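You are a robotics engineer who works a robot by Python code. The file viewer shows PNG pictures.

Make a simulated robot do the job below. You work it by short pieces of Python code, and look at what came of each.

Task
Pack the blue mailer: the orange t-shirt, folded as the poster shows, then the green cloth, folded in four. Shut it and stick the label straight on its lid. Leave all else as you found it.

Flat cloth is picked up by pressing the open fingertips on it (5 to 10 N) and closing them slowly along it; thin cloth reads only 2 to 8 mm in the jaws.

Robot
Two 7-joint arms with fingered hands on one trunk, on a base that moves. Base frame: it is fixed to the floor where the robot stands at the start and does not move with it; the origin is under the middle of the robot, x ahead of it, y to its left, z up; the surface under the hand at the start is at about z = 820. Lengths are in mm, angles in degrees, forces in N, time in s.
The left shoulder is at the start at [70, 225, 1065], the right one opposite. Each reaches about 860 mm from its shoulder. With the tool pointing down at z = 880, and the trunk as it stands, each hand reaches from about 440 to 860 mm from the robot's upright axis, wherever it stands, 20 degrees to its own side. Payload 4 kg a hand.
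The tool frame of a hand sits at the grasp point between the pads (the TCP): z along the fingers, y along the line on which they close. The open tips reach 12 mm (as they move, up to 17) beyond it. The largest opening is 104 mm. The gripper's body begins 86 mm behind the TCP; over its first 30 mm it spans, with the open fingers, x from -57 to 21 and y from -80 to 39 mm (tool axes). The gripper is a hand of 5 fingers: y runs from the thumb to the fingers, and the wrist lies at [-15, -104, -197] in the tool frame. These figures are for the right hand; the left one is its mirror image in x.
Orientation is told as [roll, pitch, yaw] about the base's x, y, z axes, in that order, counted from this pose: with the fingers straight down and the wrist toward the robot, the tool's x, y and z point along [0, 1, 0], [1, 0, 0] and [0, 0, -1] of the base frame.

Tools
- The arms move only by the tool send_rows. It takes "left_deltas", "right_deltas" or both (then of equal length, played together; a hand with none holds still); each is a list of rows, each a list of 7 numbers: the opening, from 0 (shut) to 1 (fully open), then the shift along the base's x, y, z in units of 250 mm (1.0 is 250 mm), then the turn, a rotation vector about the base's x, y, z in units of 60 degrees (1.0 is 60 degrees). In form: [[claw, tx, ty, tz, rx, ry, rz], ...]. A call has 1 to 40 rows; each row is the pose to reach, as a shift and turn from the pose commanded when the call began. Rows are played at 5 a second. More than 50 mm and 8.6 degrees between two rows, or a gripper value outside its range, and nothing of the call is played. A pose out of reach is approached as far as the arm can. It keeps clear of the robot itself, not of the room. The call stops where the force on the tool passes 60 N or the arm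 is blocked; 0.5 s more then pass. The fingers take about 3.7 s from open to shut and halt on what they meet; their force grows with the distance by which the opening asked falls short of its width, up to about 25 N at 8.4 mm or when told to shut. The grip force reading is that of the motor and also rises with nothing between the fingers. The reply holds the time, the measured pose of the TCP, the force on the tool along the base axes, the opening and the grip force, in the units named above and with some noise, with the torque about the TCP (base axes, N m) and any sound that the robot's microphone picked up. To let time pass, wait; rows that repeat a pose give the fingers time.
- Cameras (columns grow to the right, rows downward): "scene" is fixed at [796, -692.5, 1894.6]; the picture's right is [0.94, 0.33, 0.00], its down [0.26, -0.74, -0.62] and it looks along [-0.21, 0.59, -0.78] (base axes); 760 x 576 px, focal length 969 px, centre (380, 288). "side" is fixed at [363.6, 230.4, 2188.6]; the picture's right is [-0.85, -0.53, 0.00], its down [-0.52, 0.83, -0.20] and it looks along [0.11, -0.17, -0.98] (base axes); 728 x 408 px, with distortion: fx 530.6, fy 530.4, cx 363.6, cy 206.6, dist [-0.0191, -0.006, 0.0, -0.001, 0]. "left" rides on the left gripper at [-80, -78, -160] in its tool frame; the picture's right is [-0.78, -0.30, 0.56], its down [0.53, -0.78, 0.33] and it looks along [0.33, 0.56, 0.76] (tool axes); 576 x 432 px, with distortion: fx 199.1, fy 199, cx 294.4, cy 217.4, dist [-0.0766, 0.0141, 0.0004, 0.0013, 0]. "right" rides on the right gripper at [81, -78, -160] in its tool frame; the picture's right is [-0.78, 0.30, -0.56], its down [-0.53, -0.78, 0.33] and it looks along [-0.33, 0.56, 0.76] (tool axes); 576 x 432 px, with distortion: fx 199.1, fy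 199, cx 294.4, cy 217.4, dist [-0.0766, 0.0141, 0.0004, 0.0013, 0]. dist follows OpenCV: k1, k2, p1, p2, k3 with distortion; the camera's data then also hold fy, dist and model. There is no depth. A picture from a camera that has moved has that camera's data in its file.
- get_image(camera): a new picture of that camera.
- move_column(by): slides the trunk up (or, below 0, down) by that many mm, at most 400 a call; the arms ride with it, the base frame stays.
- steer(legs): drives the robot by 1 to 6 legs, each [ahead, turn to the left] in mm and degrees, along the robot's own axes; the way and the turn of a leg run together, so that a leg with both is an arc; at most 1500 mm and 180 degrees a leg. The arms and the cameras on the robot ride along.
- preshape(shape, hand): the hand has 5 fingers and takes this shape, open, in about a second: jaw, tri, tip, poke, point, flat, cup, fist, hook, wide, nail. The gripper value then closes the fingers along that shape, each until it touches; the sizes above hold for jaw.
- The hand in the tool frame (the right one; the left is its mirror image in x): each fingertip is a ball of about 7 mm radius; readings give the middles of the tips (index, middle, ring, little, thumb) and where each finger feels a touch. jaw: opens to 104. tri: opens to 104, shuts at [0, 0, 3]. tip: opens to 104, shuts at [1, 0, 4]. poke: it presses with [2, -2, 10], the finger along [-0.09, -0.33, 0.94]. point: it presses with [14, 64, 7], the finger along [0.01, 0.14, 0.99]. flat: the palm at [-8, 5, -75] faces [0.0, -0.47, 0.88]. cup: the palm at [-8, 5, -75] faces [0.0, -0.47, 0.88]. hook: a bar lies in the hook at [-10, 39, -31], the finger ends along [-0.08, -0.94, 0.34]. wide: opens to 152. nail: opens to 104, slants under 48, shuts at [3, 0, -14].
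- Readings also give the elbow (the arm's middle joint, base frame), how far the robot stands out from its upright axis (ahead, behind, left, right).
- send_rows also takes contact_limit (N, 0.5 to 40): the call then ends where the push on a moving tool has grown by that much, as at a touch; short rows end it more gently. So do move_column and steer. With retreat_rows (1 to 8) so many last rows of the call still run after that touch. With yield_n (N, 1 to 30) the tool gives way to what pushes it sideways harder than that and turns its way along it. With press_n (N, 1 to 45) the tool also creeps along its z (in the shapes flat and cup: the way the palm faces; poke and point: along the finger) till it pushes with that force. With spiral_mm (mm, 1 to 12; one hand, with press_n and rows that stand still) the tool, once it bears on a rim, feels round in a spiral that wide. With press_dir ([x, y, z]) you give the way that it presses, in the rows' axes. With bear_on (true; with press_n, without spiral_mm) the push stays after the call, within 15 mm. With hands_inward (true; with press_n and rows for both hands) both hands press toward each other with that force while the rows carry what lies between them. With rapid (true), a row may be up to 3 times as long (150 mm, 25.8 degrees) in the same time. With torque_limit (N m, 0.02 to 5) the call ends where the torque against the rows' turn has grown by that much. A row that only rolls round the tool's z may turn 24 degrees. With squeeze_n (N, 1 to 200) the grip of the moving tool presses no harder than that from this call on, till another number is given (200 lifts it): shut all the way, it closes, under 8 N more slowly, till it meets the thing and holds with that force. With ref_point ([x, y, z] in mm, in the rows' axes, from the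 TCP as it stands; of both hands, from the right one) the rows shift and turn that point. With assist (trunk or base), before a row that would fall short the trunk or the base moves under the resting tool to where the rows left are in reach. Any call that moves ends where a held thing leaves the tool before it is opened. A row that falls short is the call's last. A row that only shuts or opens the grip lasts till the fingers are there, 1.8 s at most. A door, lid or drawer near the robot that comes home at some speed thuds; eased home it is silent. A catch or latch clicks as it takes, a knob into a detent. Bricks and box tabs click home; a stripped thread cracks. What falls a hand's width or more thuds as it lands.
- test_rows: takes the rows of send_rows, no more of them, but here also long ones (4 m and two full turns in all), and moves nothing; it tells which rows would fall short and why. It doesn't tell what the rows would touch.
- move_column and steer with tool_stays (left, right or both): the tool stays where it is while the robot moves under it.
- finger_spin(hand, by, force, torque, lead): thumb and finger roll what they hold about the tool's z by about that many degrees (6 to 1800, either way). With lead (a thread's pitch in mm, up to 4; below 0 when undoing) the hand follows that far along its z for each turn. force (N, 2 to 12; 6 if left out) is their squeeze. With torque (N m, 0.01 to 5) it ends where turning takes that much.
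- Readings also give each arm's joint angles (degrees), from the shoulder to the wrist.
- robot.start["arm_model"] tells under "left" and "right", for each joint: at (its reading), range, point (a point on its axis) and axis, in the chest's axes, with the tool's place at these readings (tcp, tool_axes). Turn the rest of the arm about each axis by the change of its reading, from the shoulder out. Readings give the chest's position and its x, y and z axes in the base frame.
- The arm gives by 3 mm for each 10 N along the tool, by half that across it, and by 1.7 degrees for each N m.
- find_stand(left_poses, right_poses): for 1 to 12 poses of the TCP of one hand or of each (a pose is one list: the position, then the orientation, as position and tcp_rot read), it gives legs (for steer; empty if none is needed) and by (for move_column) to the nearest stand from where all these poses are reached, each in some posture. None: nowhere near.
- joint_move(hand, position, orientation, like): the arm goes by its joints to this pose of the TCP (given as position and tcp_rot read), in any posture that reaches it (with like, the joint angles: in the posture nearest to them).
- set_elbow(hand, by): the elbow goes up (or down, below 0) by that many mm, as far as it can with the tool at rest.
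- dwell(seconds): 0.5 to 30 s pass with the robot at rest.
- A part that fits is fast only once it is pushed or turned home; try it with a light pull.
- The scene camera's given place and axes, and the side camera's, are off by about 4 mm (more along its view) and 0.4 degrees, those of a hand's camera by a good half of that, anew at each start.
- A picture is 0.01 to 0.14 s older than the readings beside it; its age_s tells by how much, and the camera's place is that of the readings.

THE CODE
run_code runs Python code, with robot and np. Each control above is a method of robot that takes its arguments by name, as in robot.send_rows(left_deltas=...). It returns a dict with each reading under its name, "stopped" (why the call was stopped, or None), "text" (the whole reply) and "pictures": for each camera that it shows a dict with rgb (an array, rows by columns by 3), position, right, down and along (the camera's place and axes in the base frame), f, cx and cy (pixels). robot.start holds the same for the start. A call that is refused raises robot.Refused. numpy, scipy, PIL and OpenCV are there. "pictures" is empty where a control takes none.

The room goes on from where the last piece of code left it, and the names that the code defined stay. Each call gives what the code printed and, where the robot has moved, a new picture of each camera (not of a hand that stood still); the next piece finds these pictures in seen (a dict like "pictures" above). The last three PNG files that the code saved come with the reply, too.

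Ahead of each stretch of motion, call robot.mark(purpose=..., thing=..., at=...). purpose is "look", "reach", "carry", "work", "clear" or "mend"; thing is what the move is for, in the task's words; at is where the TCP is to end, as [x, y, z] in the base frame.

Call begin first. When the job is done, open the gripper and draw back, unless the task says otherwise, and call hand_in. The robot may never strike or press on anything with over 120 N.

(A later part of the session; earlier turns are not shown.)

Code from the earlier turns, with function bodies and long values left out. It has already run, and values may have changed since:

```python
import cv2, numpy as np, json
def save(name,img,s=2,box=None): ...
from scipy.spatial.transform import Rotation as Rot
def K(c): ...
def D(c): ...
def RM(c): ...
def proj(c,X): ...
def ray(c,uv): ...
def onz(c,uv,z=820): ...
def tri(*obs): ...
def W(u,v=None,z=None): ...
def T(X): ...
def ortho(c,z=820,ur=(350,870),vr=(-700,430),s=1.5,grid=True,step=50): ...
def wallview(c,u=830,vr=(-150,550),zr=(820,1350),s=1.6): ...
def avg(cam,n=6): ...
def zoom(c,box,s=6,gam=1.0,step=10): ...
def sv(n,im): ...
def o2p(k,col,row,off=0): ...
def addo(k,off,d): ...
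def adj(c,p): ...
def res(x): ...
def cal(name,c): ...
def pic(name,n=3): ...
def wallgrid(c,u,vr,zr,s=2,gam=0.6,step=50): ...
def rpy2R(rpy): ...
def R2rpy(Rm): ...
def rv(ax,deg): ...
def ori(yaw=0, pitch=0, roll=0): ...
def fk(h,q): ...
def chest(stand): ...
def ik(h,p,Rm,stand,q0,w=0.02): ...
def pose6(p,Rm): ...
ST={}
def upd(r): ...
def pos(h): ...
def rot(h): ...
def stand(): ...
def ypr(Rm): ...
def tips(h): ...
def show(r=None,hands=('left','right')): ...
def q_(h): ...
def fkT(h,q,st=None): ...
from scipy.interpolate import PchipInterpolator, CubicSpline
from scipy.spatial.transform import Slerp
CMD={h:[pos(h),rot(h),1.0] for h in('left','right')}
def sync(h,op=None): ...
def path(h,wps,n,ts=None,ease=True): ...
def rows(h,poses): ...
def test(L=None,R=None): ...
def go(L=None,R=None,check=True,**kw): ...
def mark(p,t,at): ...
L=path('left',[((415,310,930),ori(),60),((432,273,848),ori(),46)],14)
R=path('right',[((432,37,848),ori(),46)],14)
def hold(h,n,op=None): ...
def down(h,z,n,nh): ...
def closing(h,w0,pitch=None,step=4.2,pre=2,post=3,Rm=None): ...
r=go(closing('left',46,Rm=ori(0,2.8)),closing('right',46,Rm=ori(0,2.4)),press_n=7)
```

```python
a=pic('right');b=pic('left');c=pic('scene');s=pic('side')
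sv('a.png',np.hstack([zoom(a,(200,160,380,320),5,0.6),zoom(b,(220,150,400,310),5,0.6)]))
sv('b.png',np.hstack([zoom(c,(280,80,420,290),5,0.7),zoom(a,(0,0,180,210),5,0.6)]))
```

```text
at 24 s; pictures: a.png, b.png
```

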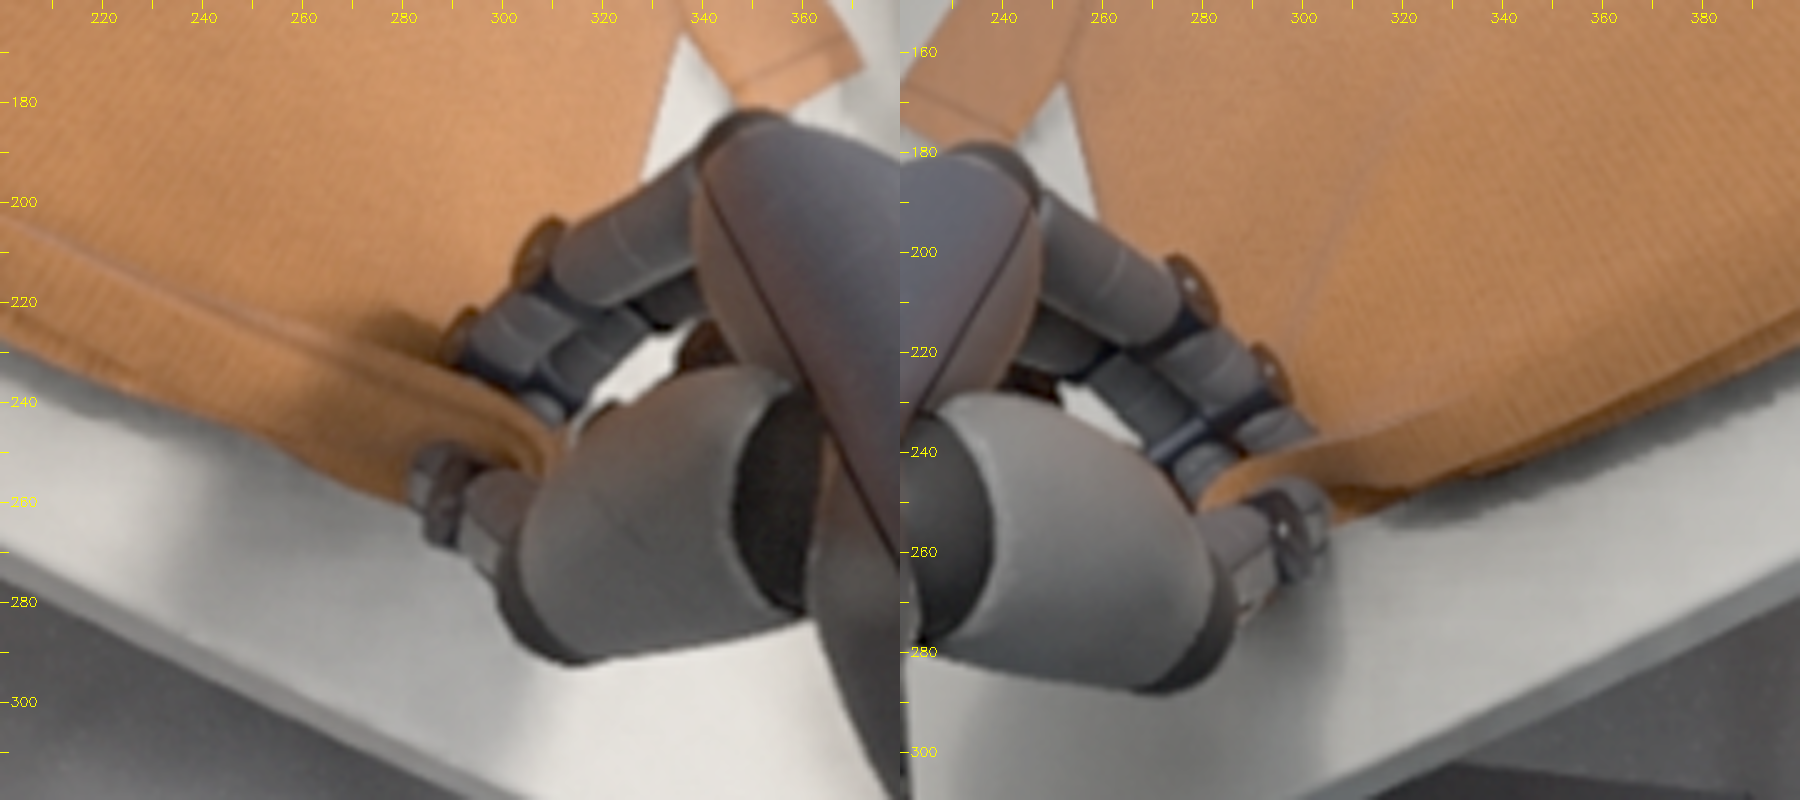

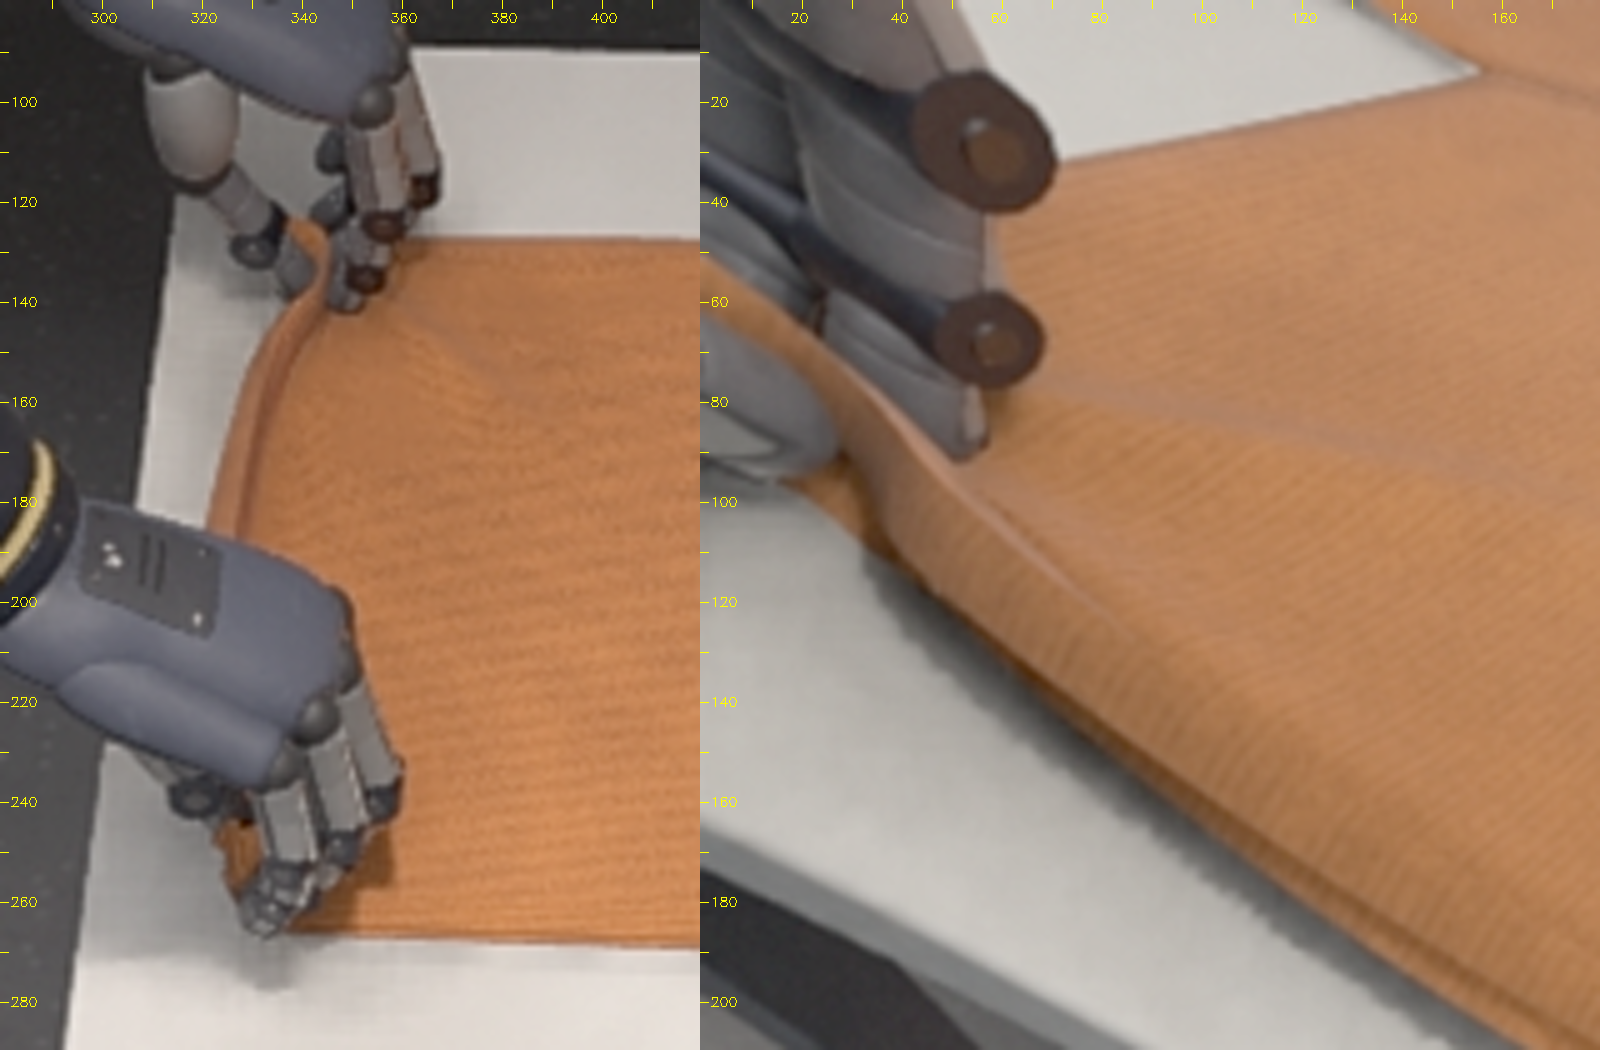

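```python
mark('work','orange t-shirt',(375,300,1215))
for h in('left','right'): CMD[h][2]=0.0
L=path('left',[((432,274,870),ori(0,5),0),((405,287,1080),ori(0,25),0)],14)
R=path('right',[((432,37,870),ori(0,5),0),((405,50,1080),ori(0,25),0)],14)
r=go(L,R)
```

```text
test: every row is in reach
t 27.4 stopped: None
  > left joints allow a turn about the tool's z of: [250.0, -10.0]
  > right joints allow a turn about the tool's z of: [80.0, -250.0]
stand [-107.5  175.1    0.9 1145.2]
left [ 404.9  286.  1076.4] ypr [-0.6 24.5  0.5] F [-0.3 -2.4  1. ] w 4.2 g 24.8 elbow [ 229.  562. 1044.] q [  67.   31.  -51.  132.   26. -108.   62.]
right [ 404.7   49.5 1076.1] ypr [-0.2 24.5 -0.1] F [-1.4  0.8 -2.1] w 7.6 g 25.2 elbow [ 225. -239. 1066.] q [  70.   39.  -53.  135.   30. -106.   67.]
at 28 s; pictures: scene, right, left, side
```

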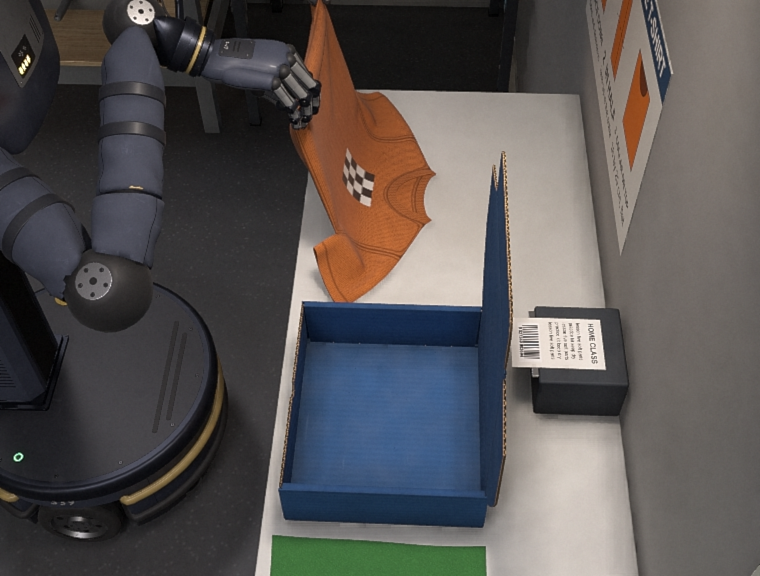

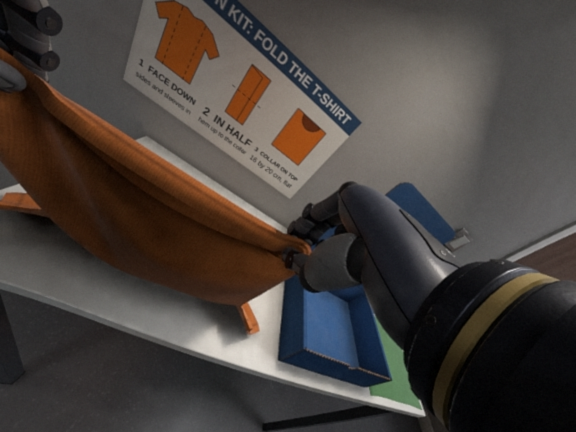

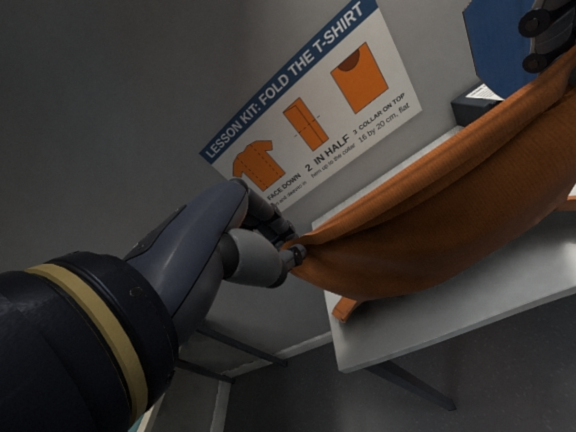

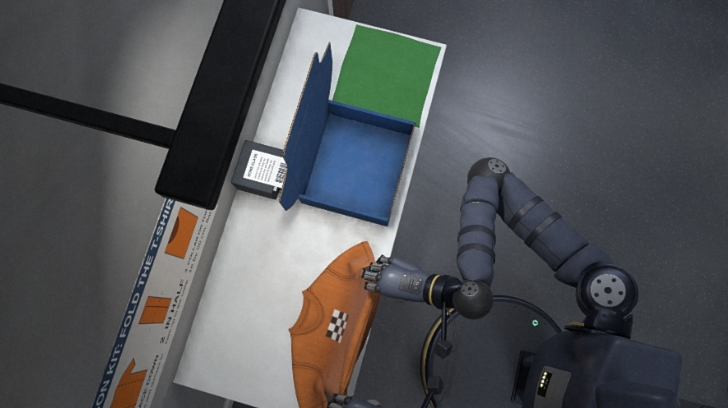

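```python
L=path('left',[((385,295,1170),ori(0,32),0),((362,300,1215),ori(0,35),0)],10)
R=path('right',[((385,58,1170),ori(0,32),0),((362,63,1215),ori(0,35),0)],10)
r=go(L,R)
```

```text
test: every row is in reach
t 30.7 stopped: None
  > left joints allow a turn about the tool's z of: [250.0, -120.0]
  > right joints allow a turn about the tool's z of: [110.0, -250.0]
stand [-107.4  175.3    0.9 1145.2]
left [ 361.8  299.6 1211.7] ypr [-0.2 34.5  0.3] F [-1.3 -1.6 -0.5] w 4.2 g 25.5 elbow [ 216.  600. 1207.] q [ 101.   39.  -60.  136.   48. -108.   76.]
right [ 361.5   63.5 1211.3] ypr [ 0.  34.7 -0.2] F [-0.3  1.1 -1.4] w 7.4 g 24.9 elbow [ 218. -245. 1230.] q [ 107.   40.  -65.  136.   51. -107.   81.]
at 31 s; pictures: scene, right, left, side
```

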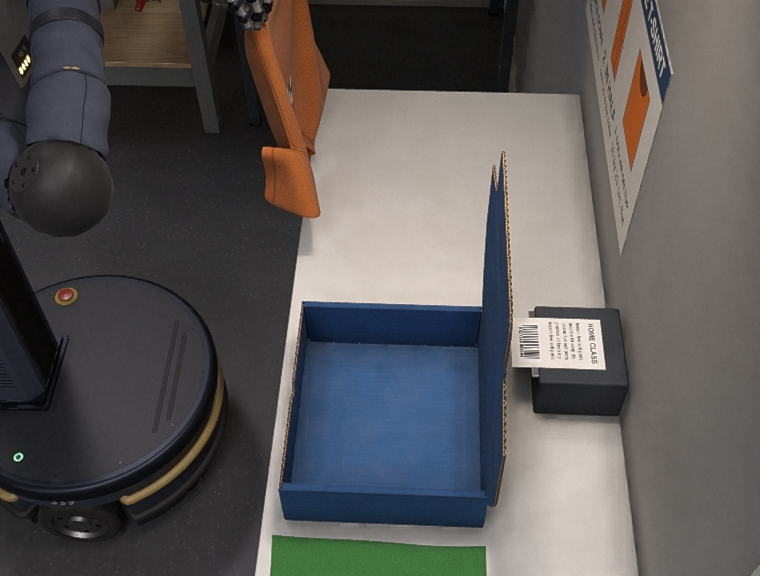

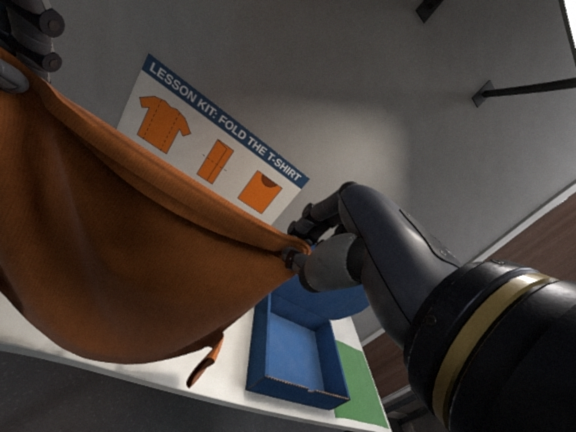

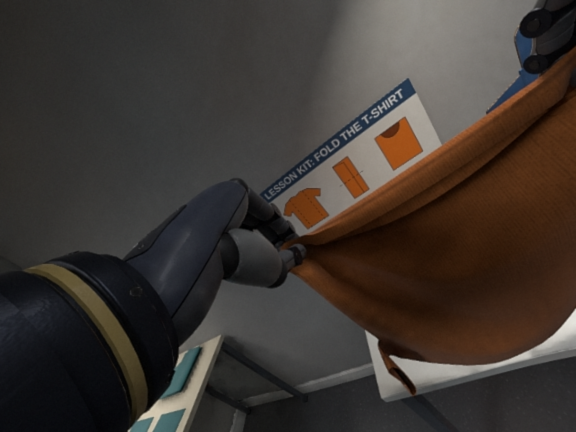

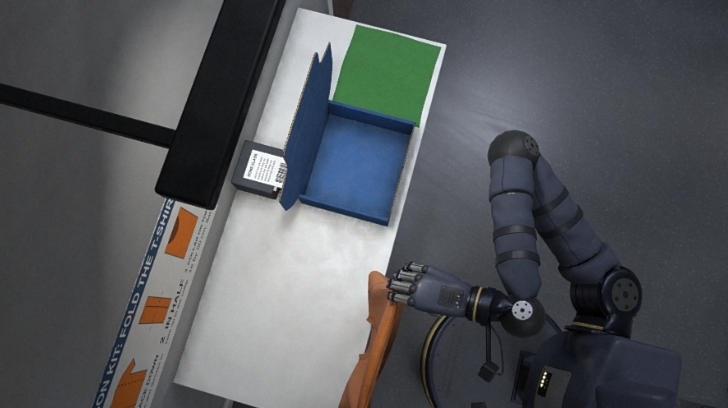

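```python
a=pic('right');b=pic('left');c=pic('scene');s=pic('side')
sv('a.png',np.hstack([zoom(c,(220,0,360,240),5,0.7),zoom(s,(310,168,450,408),5,0.7)]))
sv('b.png',np.hstack([zoom(a,(0,200,320,432),3,0.5),zoom(b,(256,200,576,432),3,0.5)]))
```

```text
at 36 s; pictures: a.png, b.png
```

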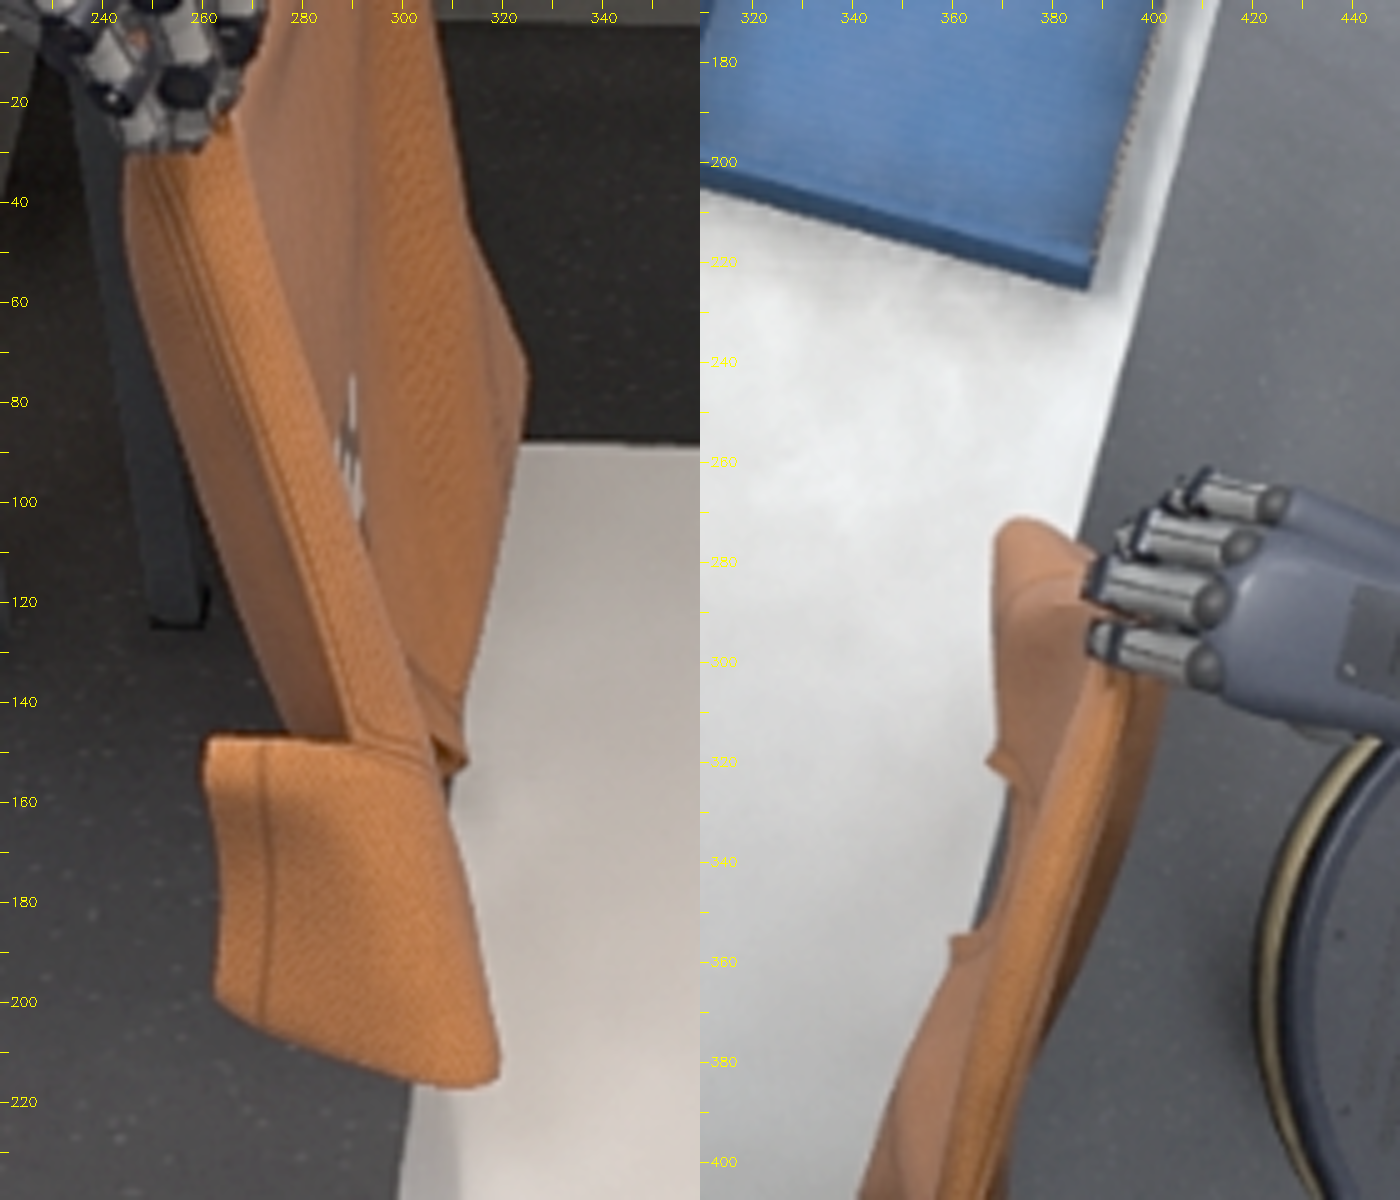

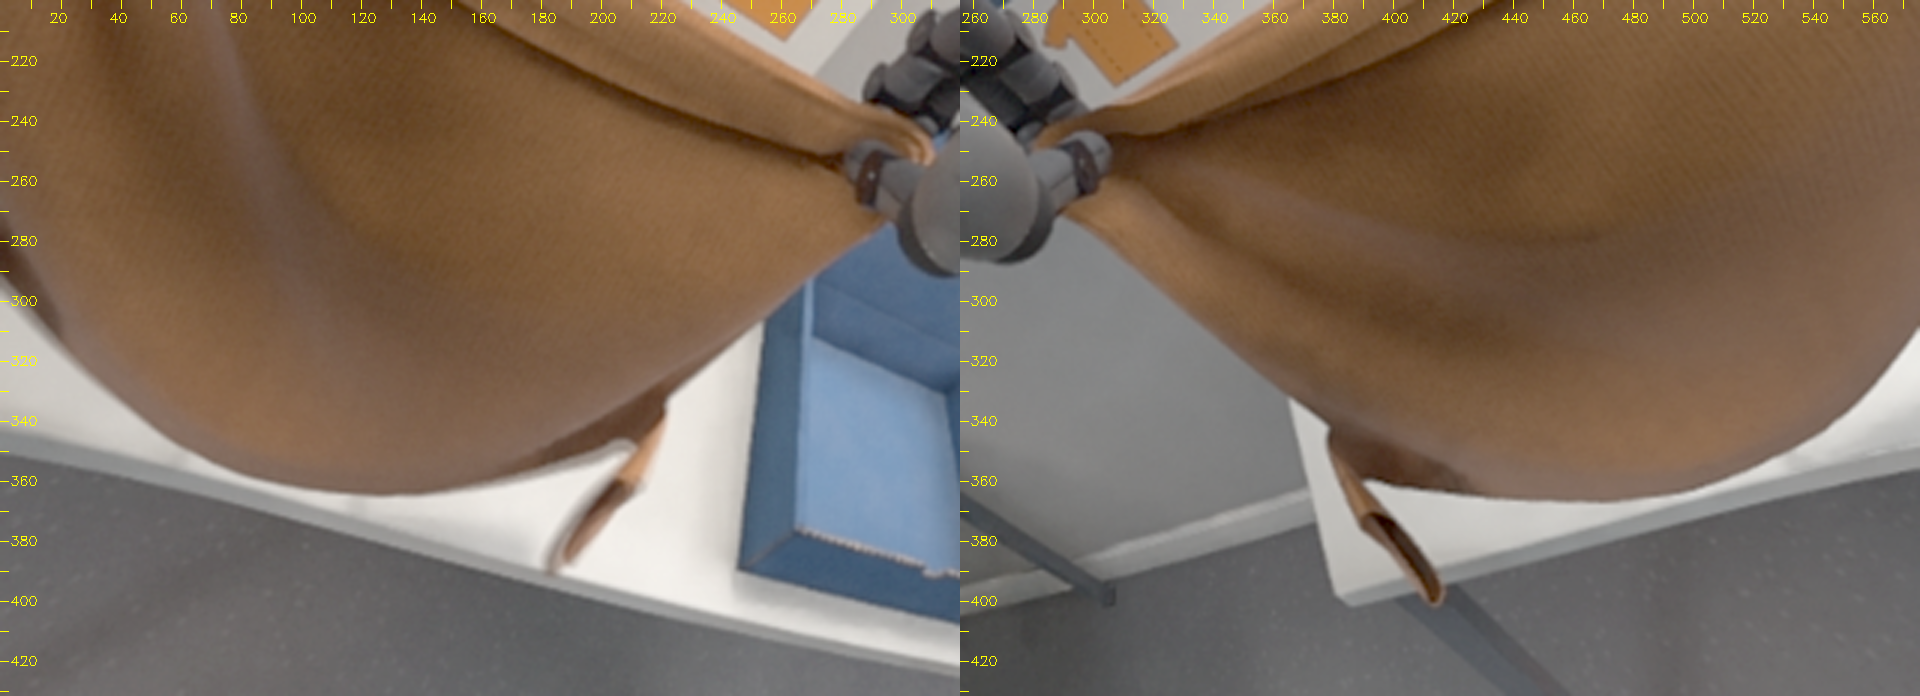

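```python
print(T(tri((c,(313,152)),(s,(367,320)))[0]),T(tri((c,(319,211)),(s,(371,272)))[0]))
mark('work','orange t-shirt',(757,300,843))
L=path('left',[((330,300,1195),ori(0,28),0),((330,300,1120),ori(0,18),0),((360,300,1030),ori(0,10),0)],12)
R=path('right',[((330,63,1195),ori(0,28),0),((330,63,1120),ori(0,18),0),((360,63,1030),ori(0,10),0)],12)
r=go(L,R)
```

```text
[405.1 125.9 930.1] [424.2  15.4 925.3]
test: every row is in reach
t 39.7 stopped: None
  > left joints allow a turn about the tool's z of: [250.0, -90.0]
  > right joints allow a turn about the tool's z of: [120.0, -250.0]
stand [-107.4  175.2    0.9 1145.1]
left [ 360.5  299.5 1026.1] ypr [-0.3  9.8  0.2] F [-0.5 -1.9  1. ] w 4.2 g 25.1 elbow [ 202.  623. 1173.] q [ 96.  45. -83. 135.  54. -93.  86.]
right [ 360.5   62.8 1027. ] ypr [-0.1  9.5 -0.2] F [-3.4  1.6 -0.9] w 5.4 g 24.4 elbow [ 216. -262. 1186.] q [ 99.  44. -86. 135.  55. -94.  89.]
at 40 s; pictures: scene, right, left, side
```

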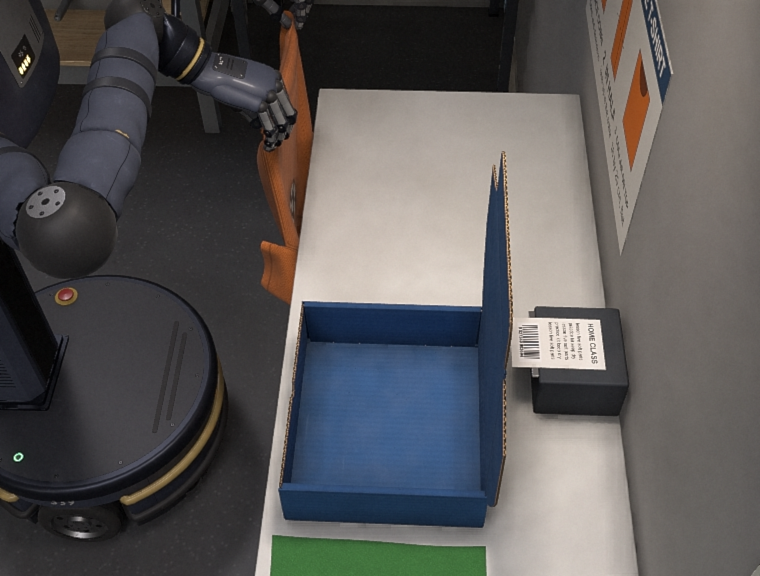

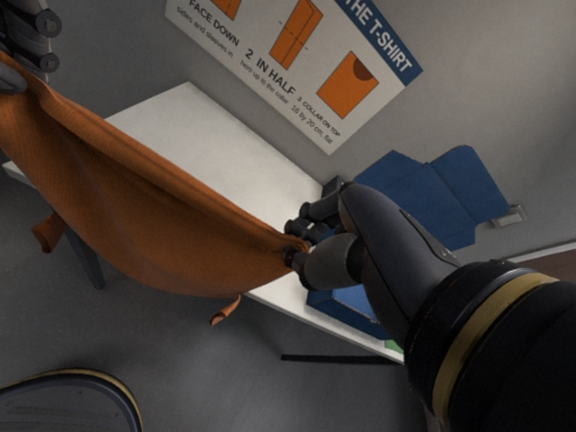

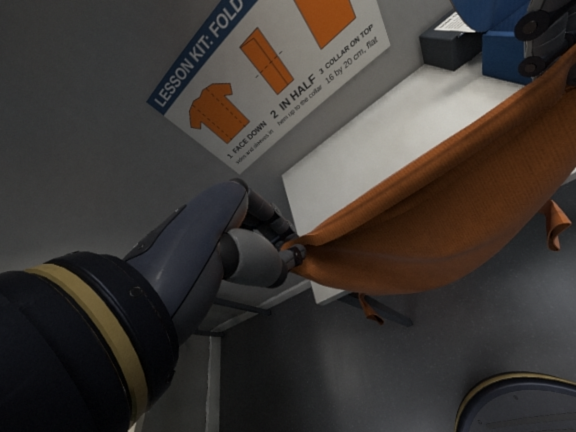

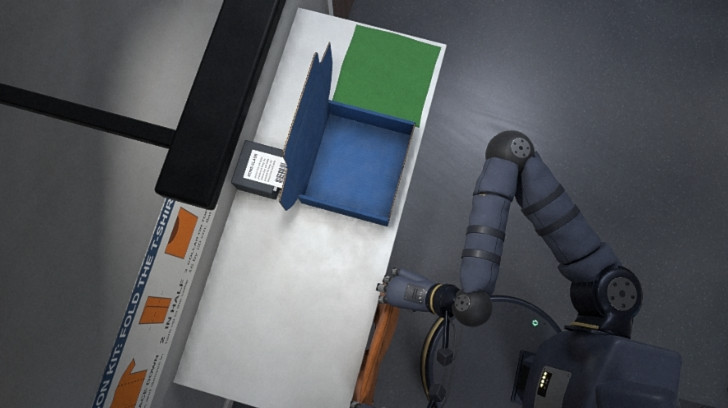

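```python
show(robot.steer(legs=[[170,-0.9]]))
for h in('left','right'): sync(h,0.0)
L=path('left',[((640,300,915),ori(0,8),0),((715,300,865),ori(0,4),0)],10)
R=path('right',[((640,63,915),ori(0,8),0),((715,63,865),ori(0,4),0)],10)
r=go(L,R)
```

```text
t 42.9 stopped: None
stand [  62.2  176.6   -0.1 1145.1]
left [ 531.9  292.7 1026.5] ypr [-1.2  9.5  0.2] F [-1.7 -1.1 -0.1] w 4.2 g 24.7 elbow [ 381.  619. 1173.] q [ 96.  45. -83. 134.  54. -93.  86.]
right [ 528.3   56.1 1027.3] ypr [-1.1  9.5 -0.2] F [-0.5  1.  -0.9] w 5.4 g 25.0 elbow [ 379. -265. 1186.] q [ 99.  44. -86. 135.  55. -93.  89.]
test: every row is in reach
t 46.5 stopped: None
  > left joints allow a turn about the tool's z of: [120.0, -110.0]
  > right joints allow a turn about the tool's z of: [110.0, -120.0]
stand [  63.   176.7   -0.1 1145.9]
left [715.6 300.1 864.5] ypr [ 0.   3.9 -0. ] F [-1.4 -1.1 -0.8] w 4.2 g 25.0 elbow [ 418.  564. 1098.] q [ 81.  33. -92.  90.  44. -63.  69.]
right [715.6  62.3 863.2] ypr [0.  4.2 0.1] F [0.1 2.2 0.4] w 5.3 g 24.3 elbow [ 422. -204. 1107.] q [ 83.  31. -96.  89.  44. -62.  72.]
at 47 s; pictures: scene, right, left, side
```

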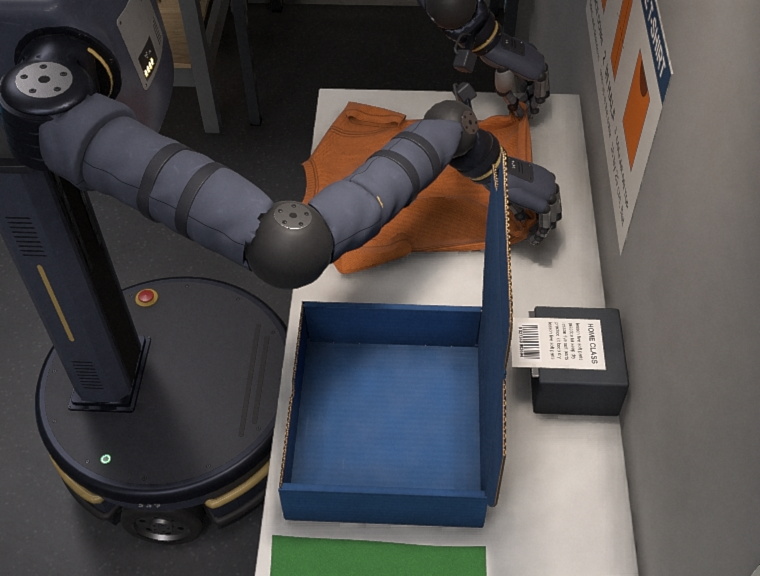

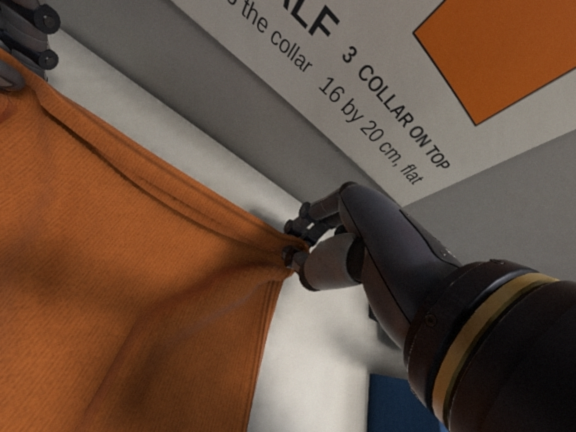

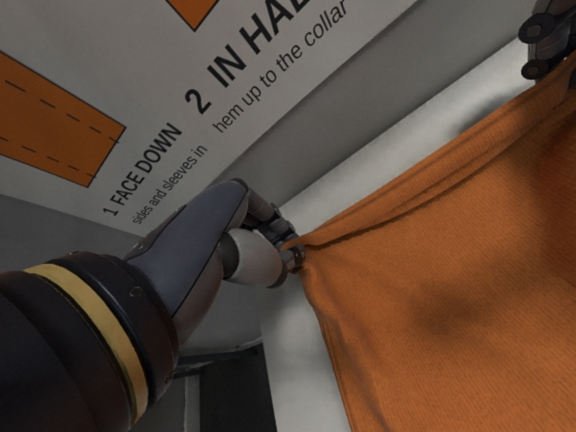

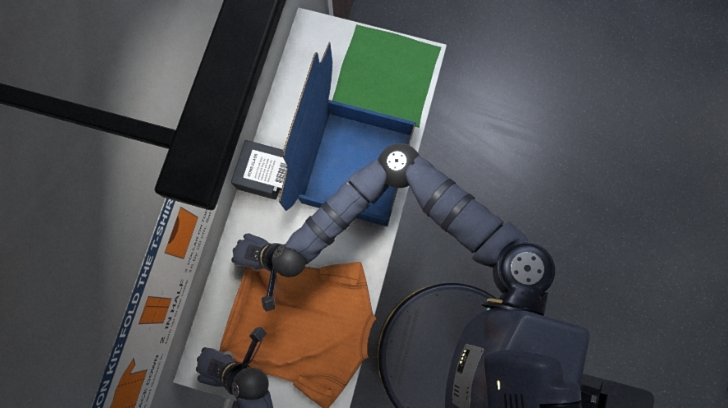

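```python
def view(n=2,ur=(330,850),vr=(-130,450),s=1.6,z=823,name='a.png'):
    global s_,c_
    s_=pic('side',n);c_=pic('scene',n)
    sv(name,np.hstack([ortho(s_,z,ur,vr,s),ortho(c_,z,ur,vr,s)]))
view()
a=pic('right',2);b=pic('left',2)
sv('b.png',np.hstack([zoom(a,(0,0,380,432),2.4,0.6),zoom(b,(196,0,576,432),2.4,0.6)]))
```

```text
at 47 s; pictures: a.png, b.png
```

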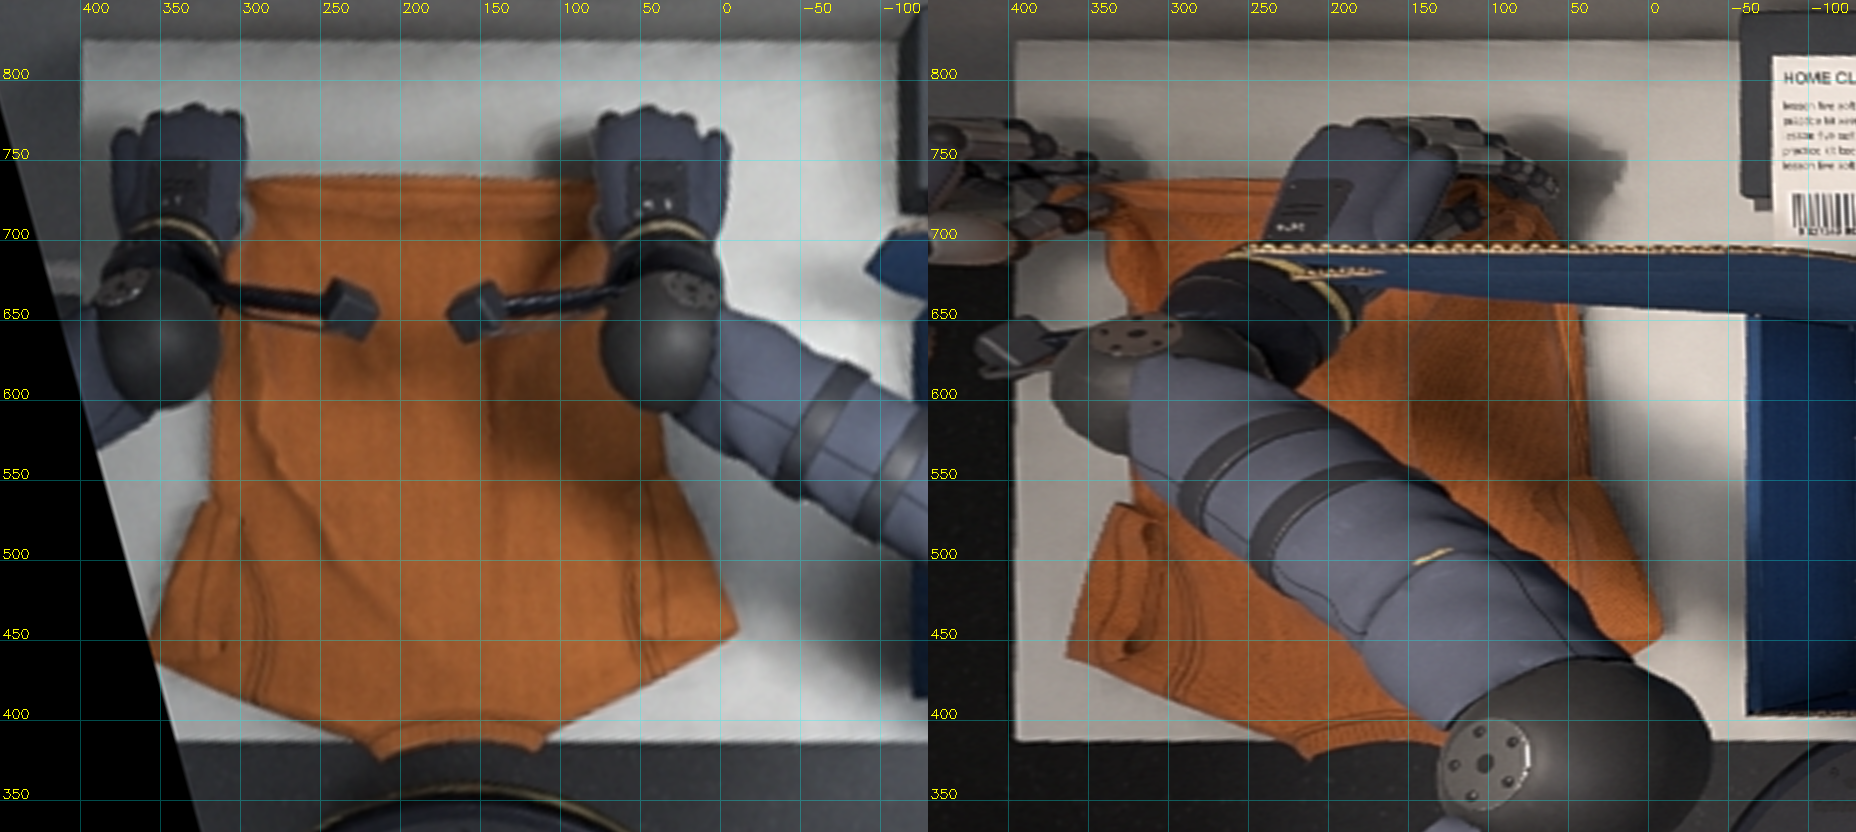

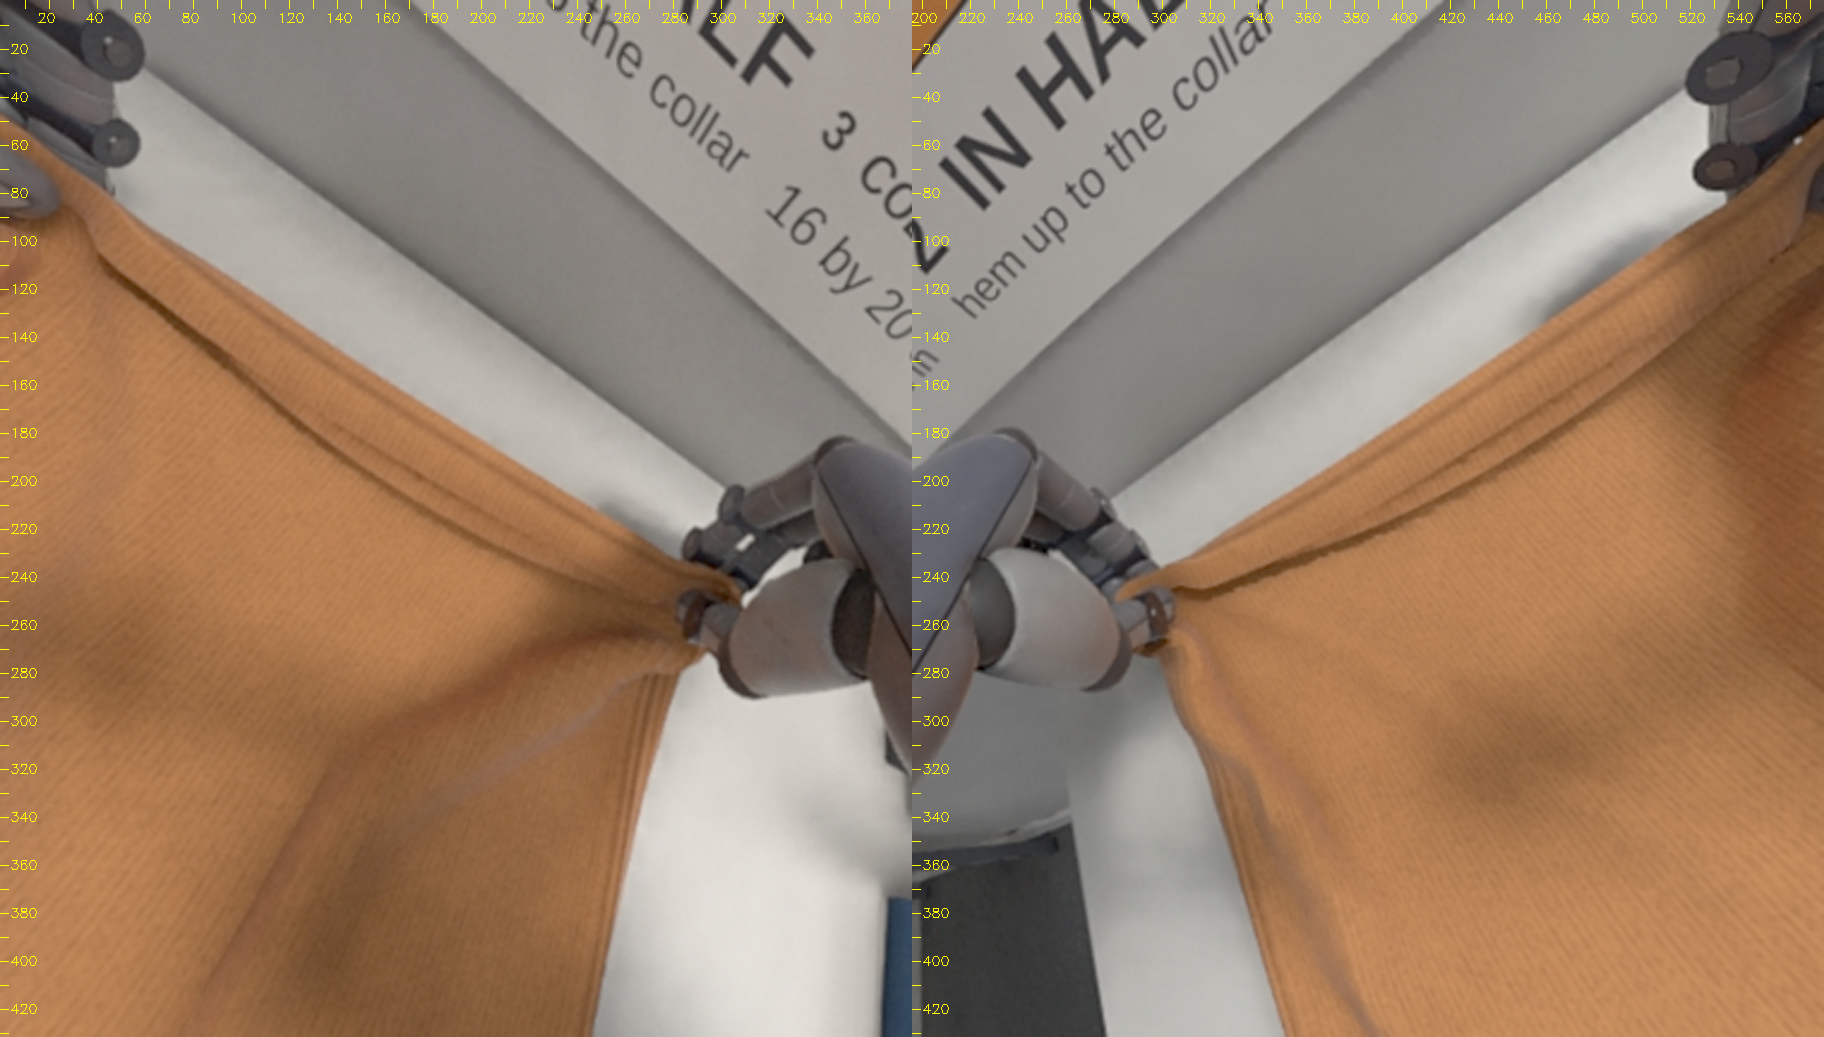

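```python
def rel(h,v):
    X=path(h,[((738,v,841),ori(0,3),0)],4)
    p=np.array
    X+=[(p([738,v,840.]),ori(0,5),12/104),(p([739,v,840.]),ori(0,9),18/104),(p([744,v,841.]),ori(0,13),23/104),(p([752,v,842.]),ori(0,17),23/104),
        (p([761,v,843.]),ori(0,20),23/104),(p([769,v,845.]),ori(0,22),23/104),(p([773,v,853.]),ori(0,22),23/104),(p([772,v,875.]),ori(0,22),27/104),(p([760,v,905.]),ori(0,20),32/104),(p([745,v,925.]),ori(0,17),36/104)]
    return X
r=go(rel('left',298),rel('right',60))
view()
```

```text
test: every row is in reach
t 49.8 stopped: None
  > left joints allow a turn about the tool's z of: [40.0, -130.0]
  > right joints allow a turn about the tool's z of: [130.0, -40.0]
stand [  63.2  176.7   -0.1 1145.2]
left [745.4 297.9 924.7] ypr [-0.1 16.9 -0.2] F [-0.6 -0.9 -0.4] w 34.7 g 0.0 elbow [ 415.  570. 1112.] q [ 83.  34. -92.  94.  32. -63.  75.]
right [744.7  59.4 923.5] ypr [-0.  17.  -0.1] F [-1.   1.  -2.5] w 34.2 g 0.1 elbow [ 418. -213. 1121.] q [ 85.  33. -95.  94.  33. -62.  78.]
at 50 s; pictures: scene, right, left, side, a.png
```

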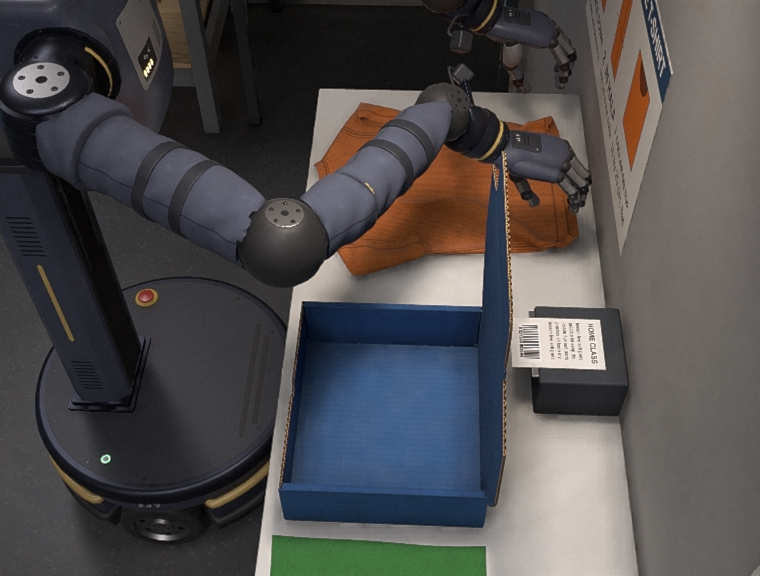

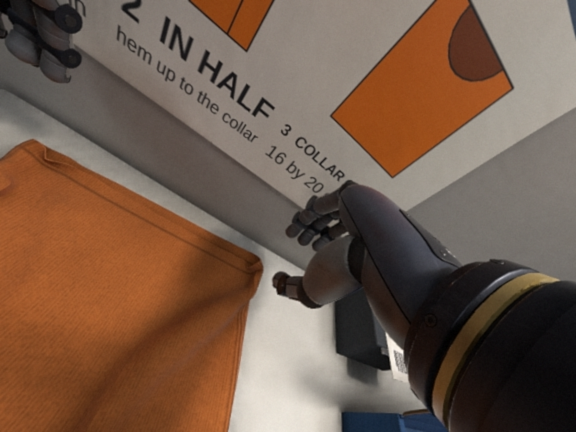

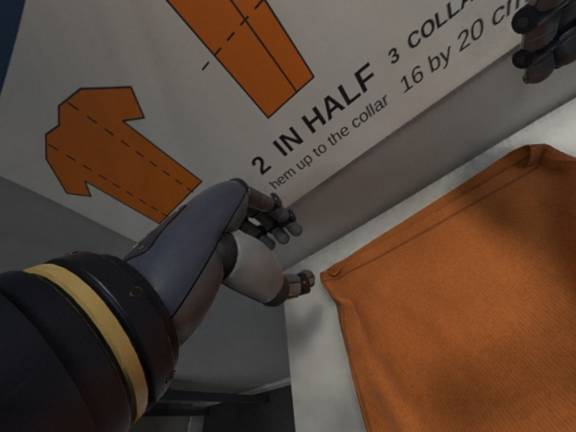

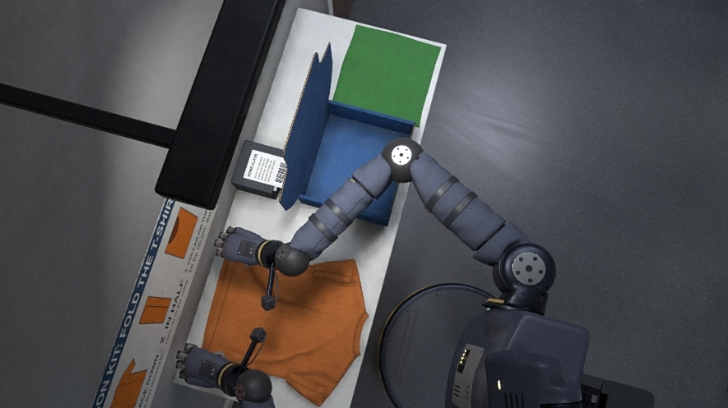

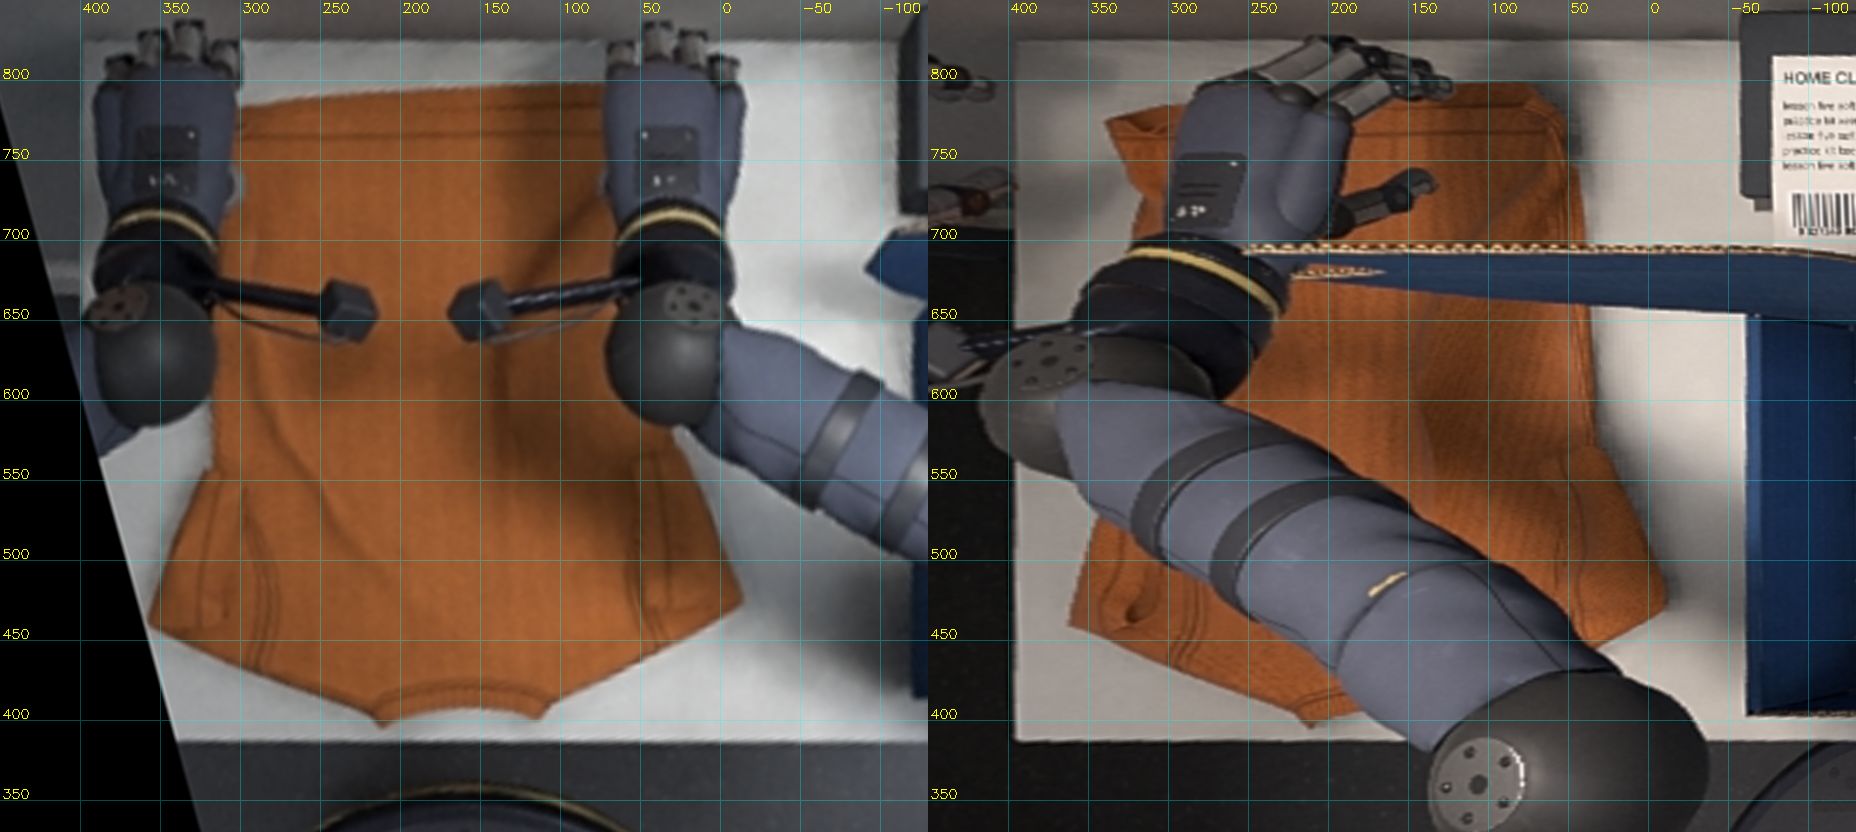

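```python
def hview(n=2,ur=(480,850),vr=(-30,400),s=2.1,z=823,name='b.png',hs=('left','right'),gam=0.7):
    global a_,b_
    ims=[]
    for h in hs:
        c=pic(h,n); c['rgb']=(255*(c['rgb']/255.)**gam).astype(np.uint8)
        if h=='left': b_=c
        else: a_=c
        ims.append(ortho(c,z,ur,vr,s))
    sv(name,np.hstack(ims))
hview()
sv('c.png',np.hstack([zoom(a_,(0,110,300,432),3,1),zoom(b_,(276,110,576,432),3,1)]))
sv('a.png',zoom(s_,(190,240,390,408),8,0.7))
```

```text
at 50 s; pictures: b.png, c.png, a.png
```

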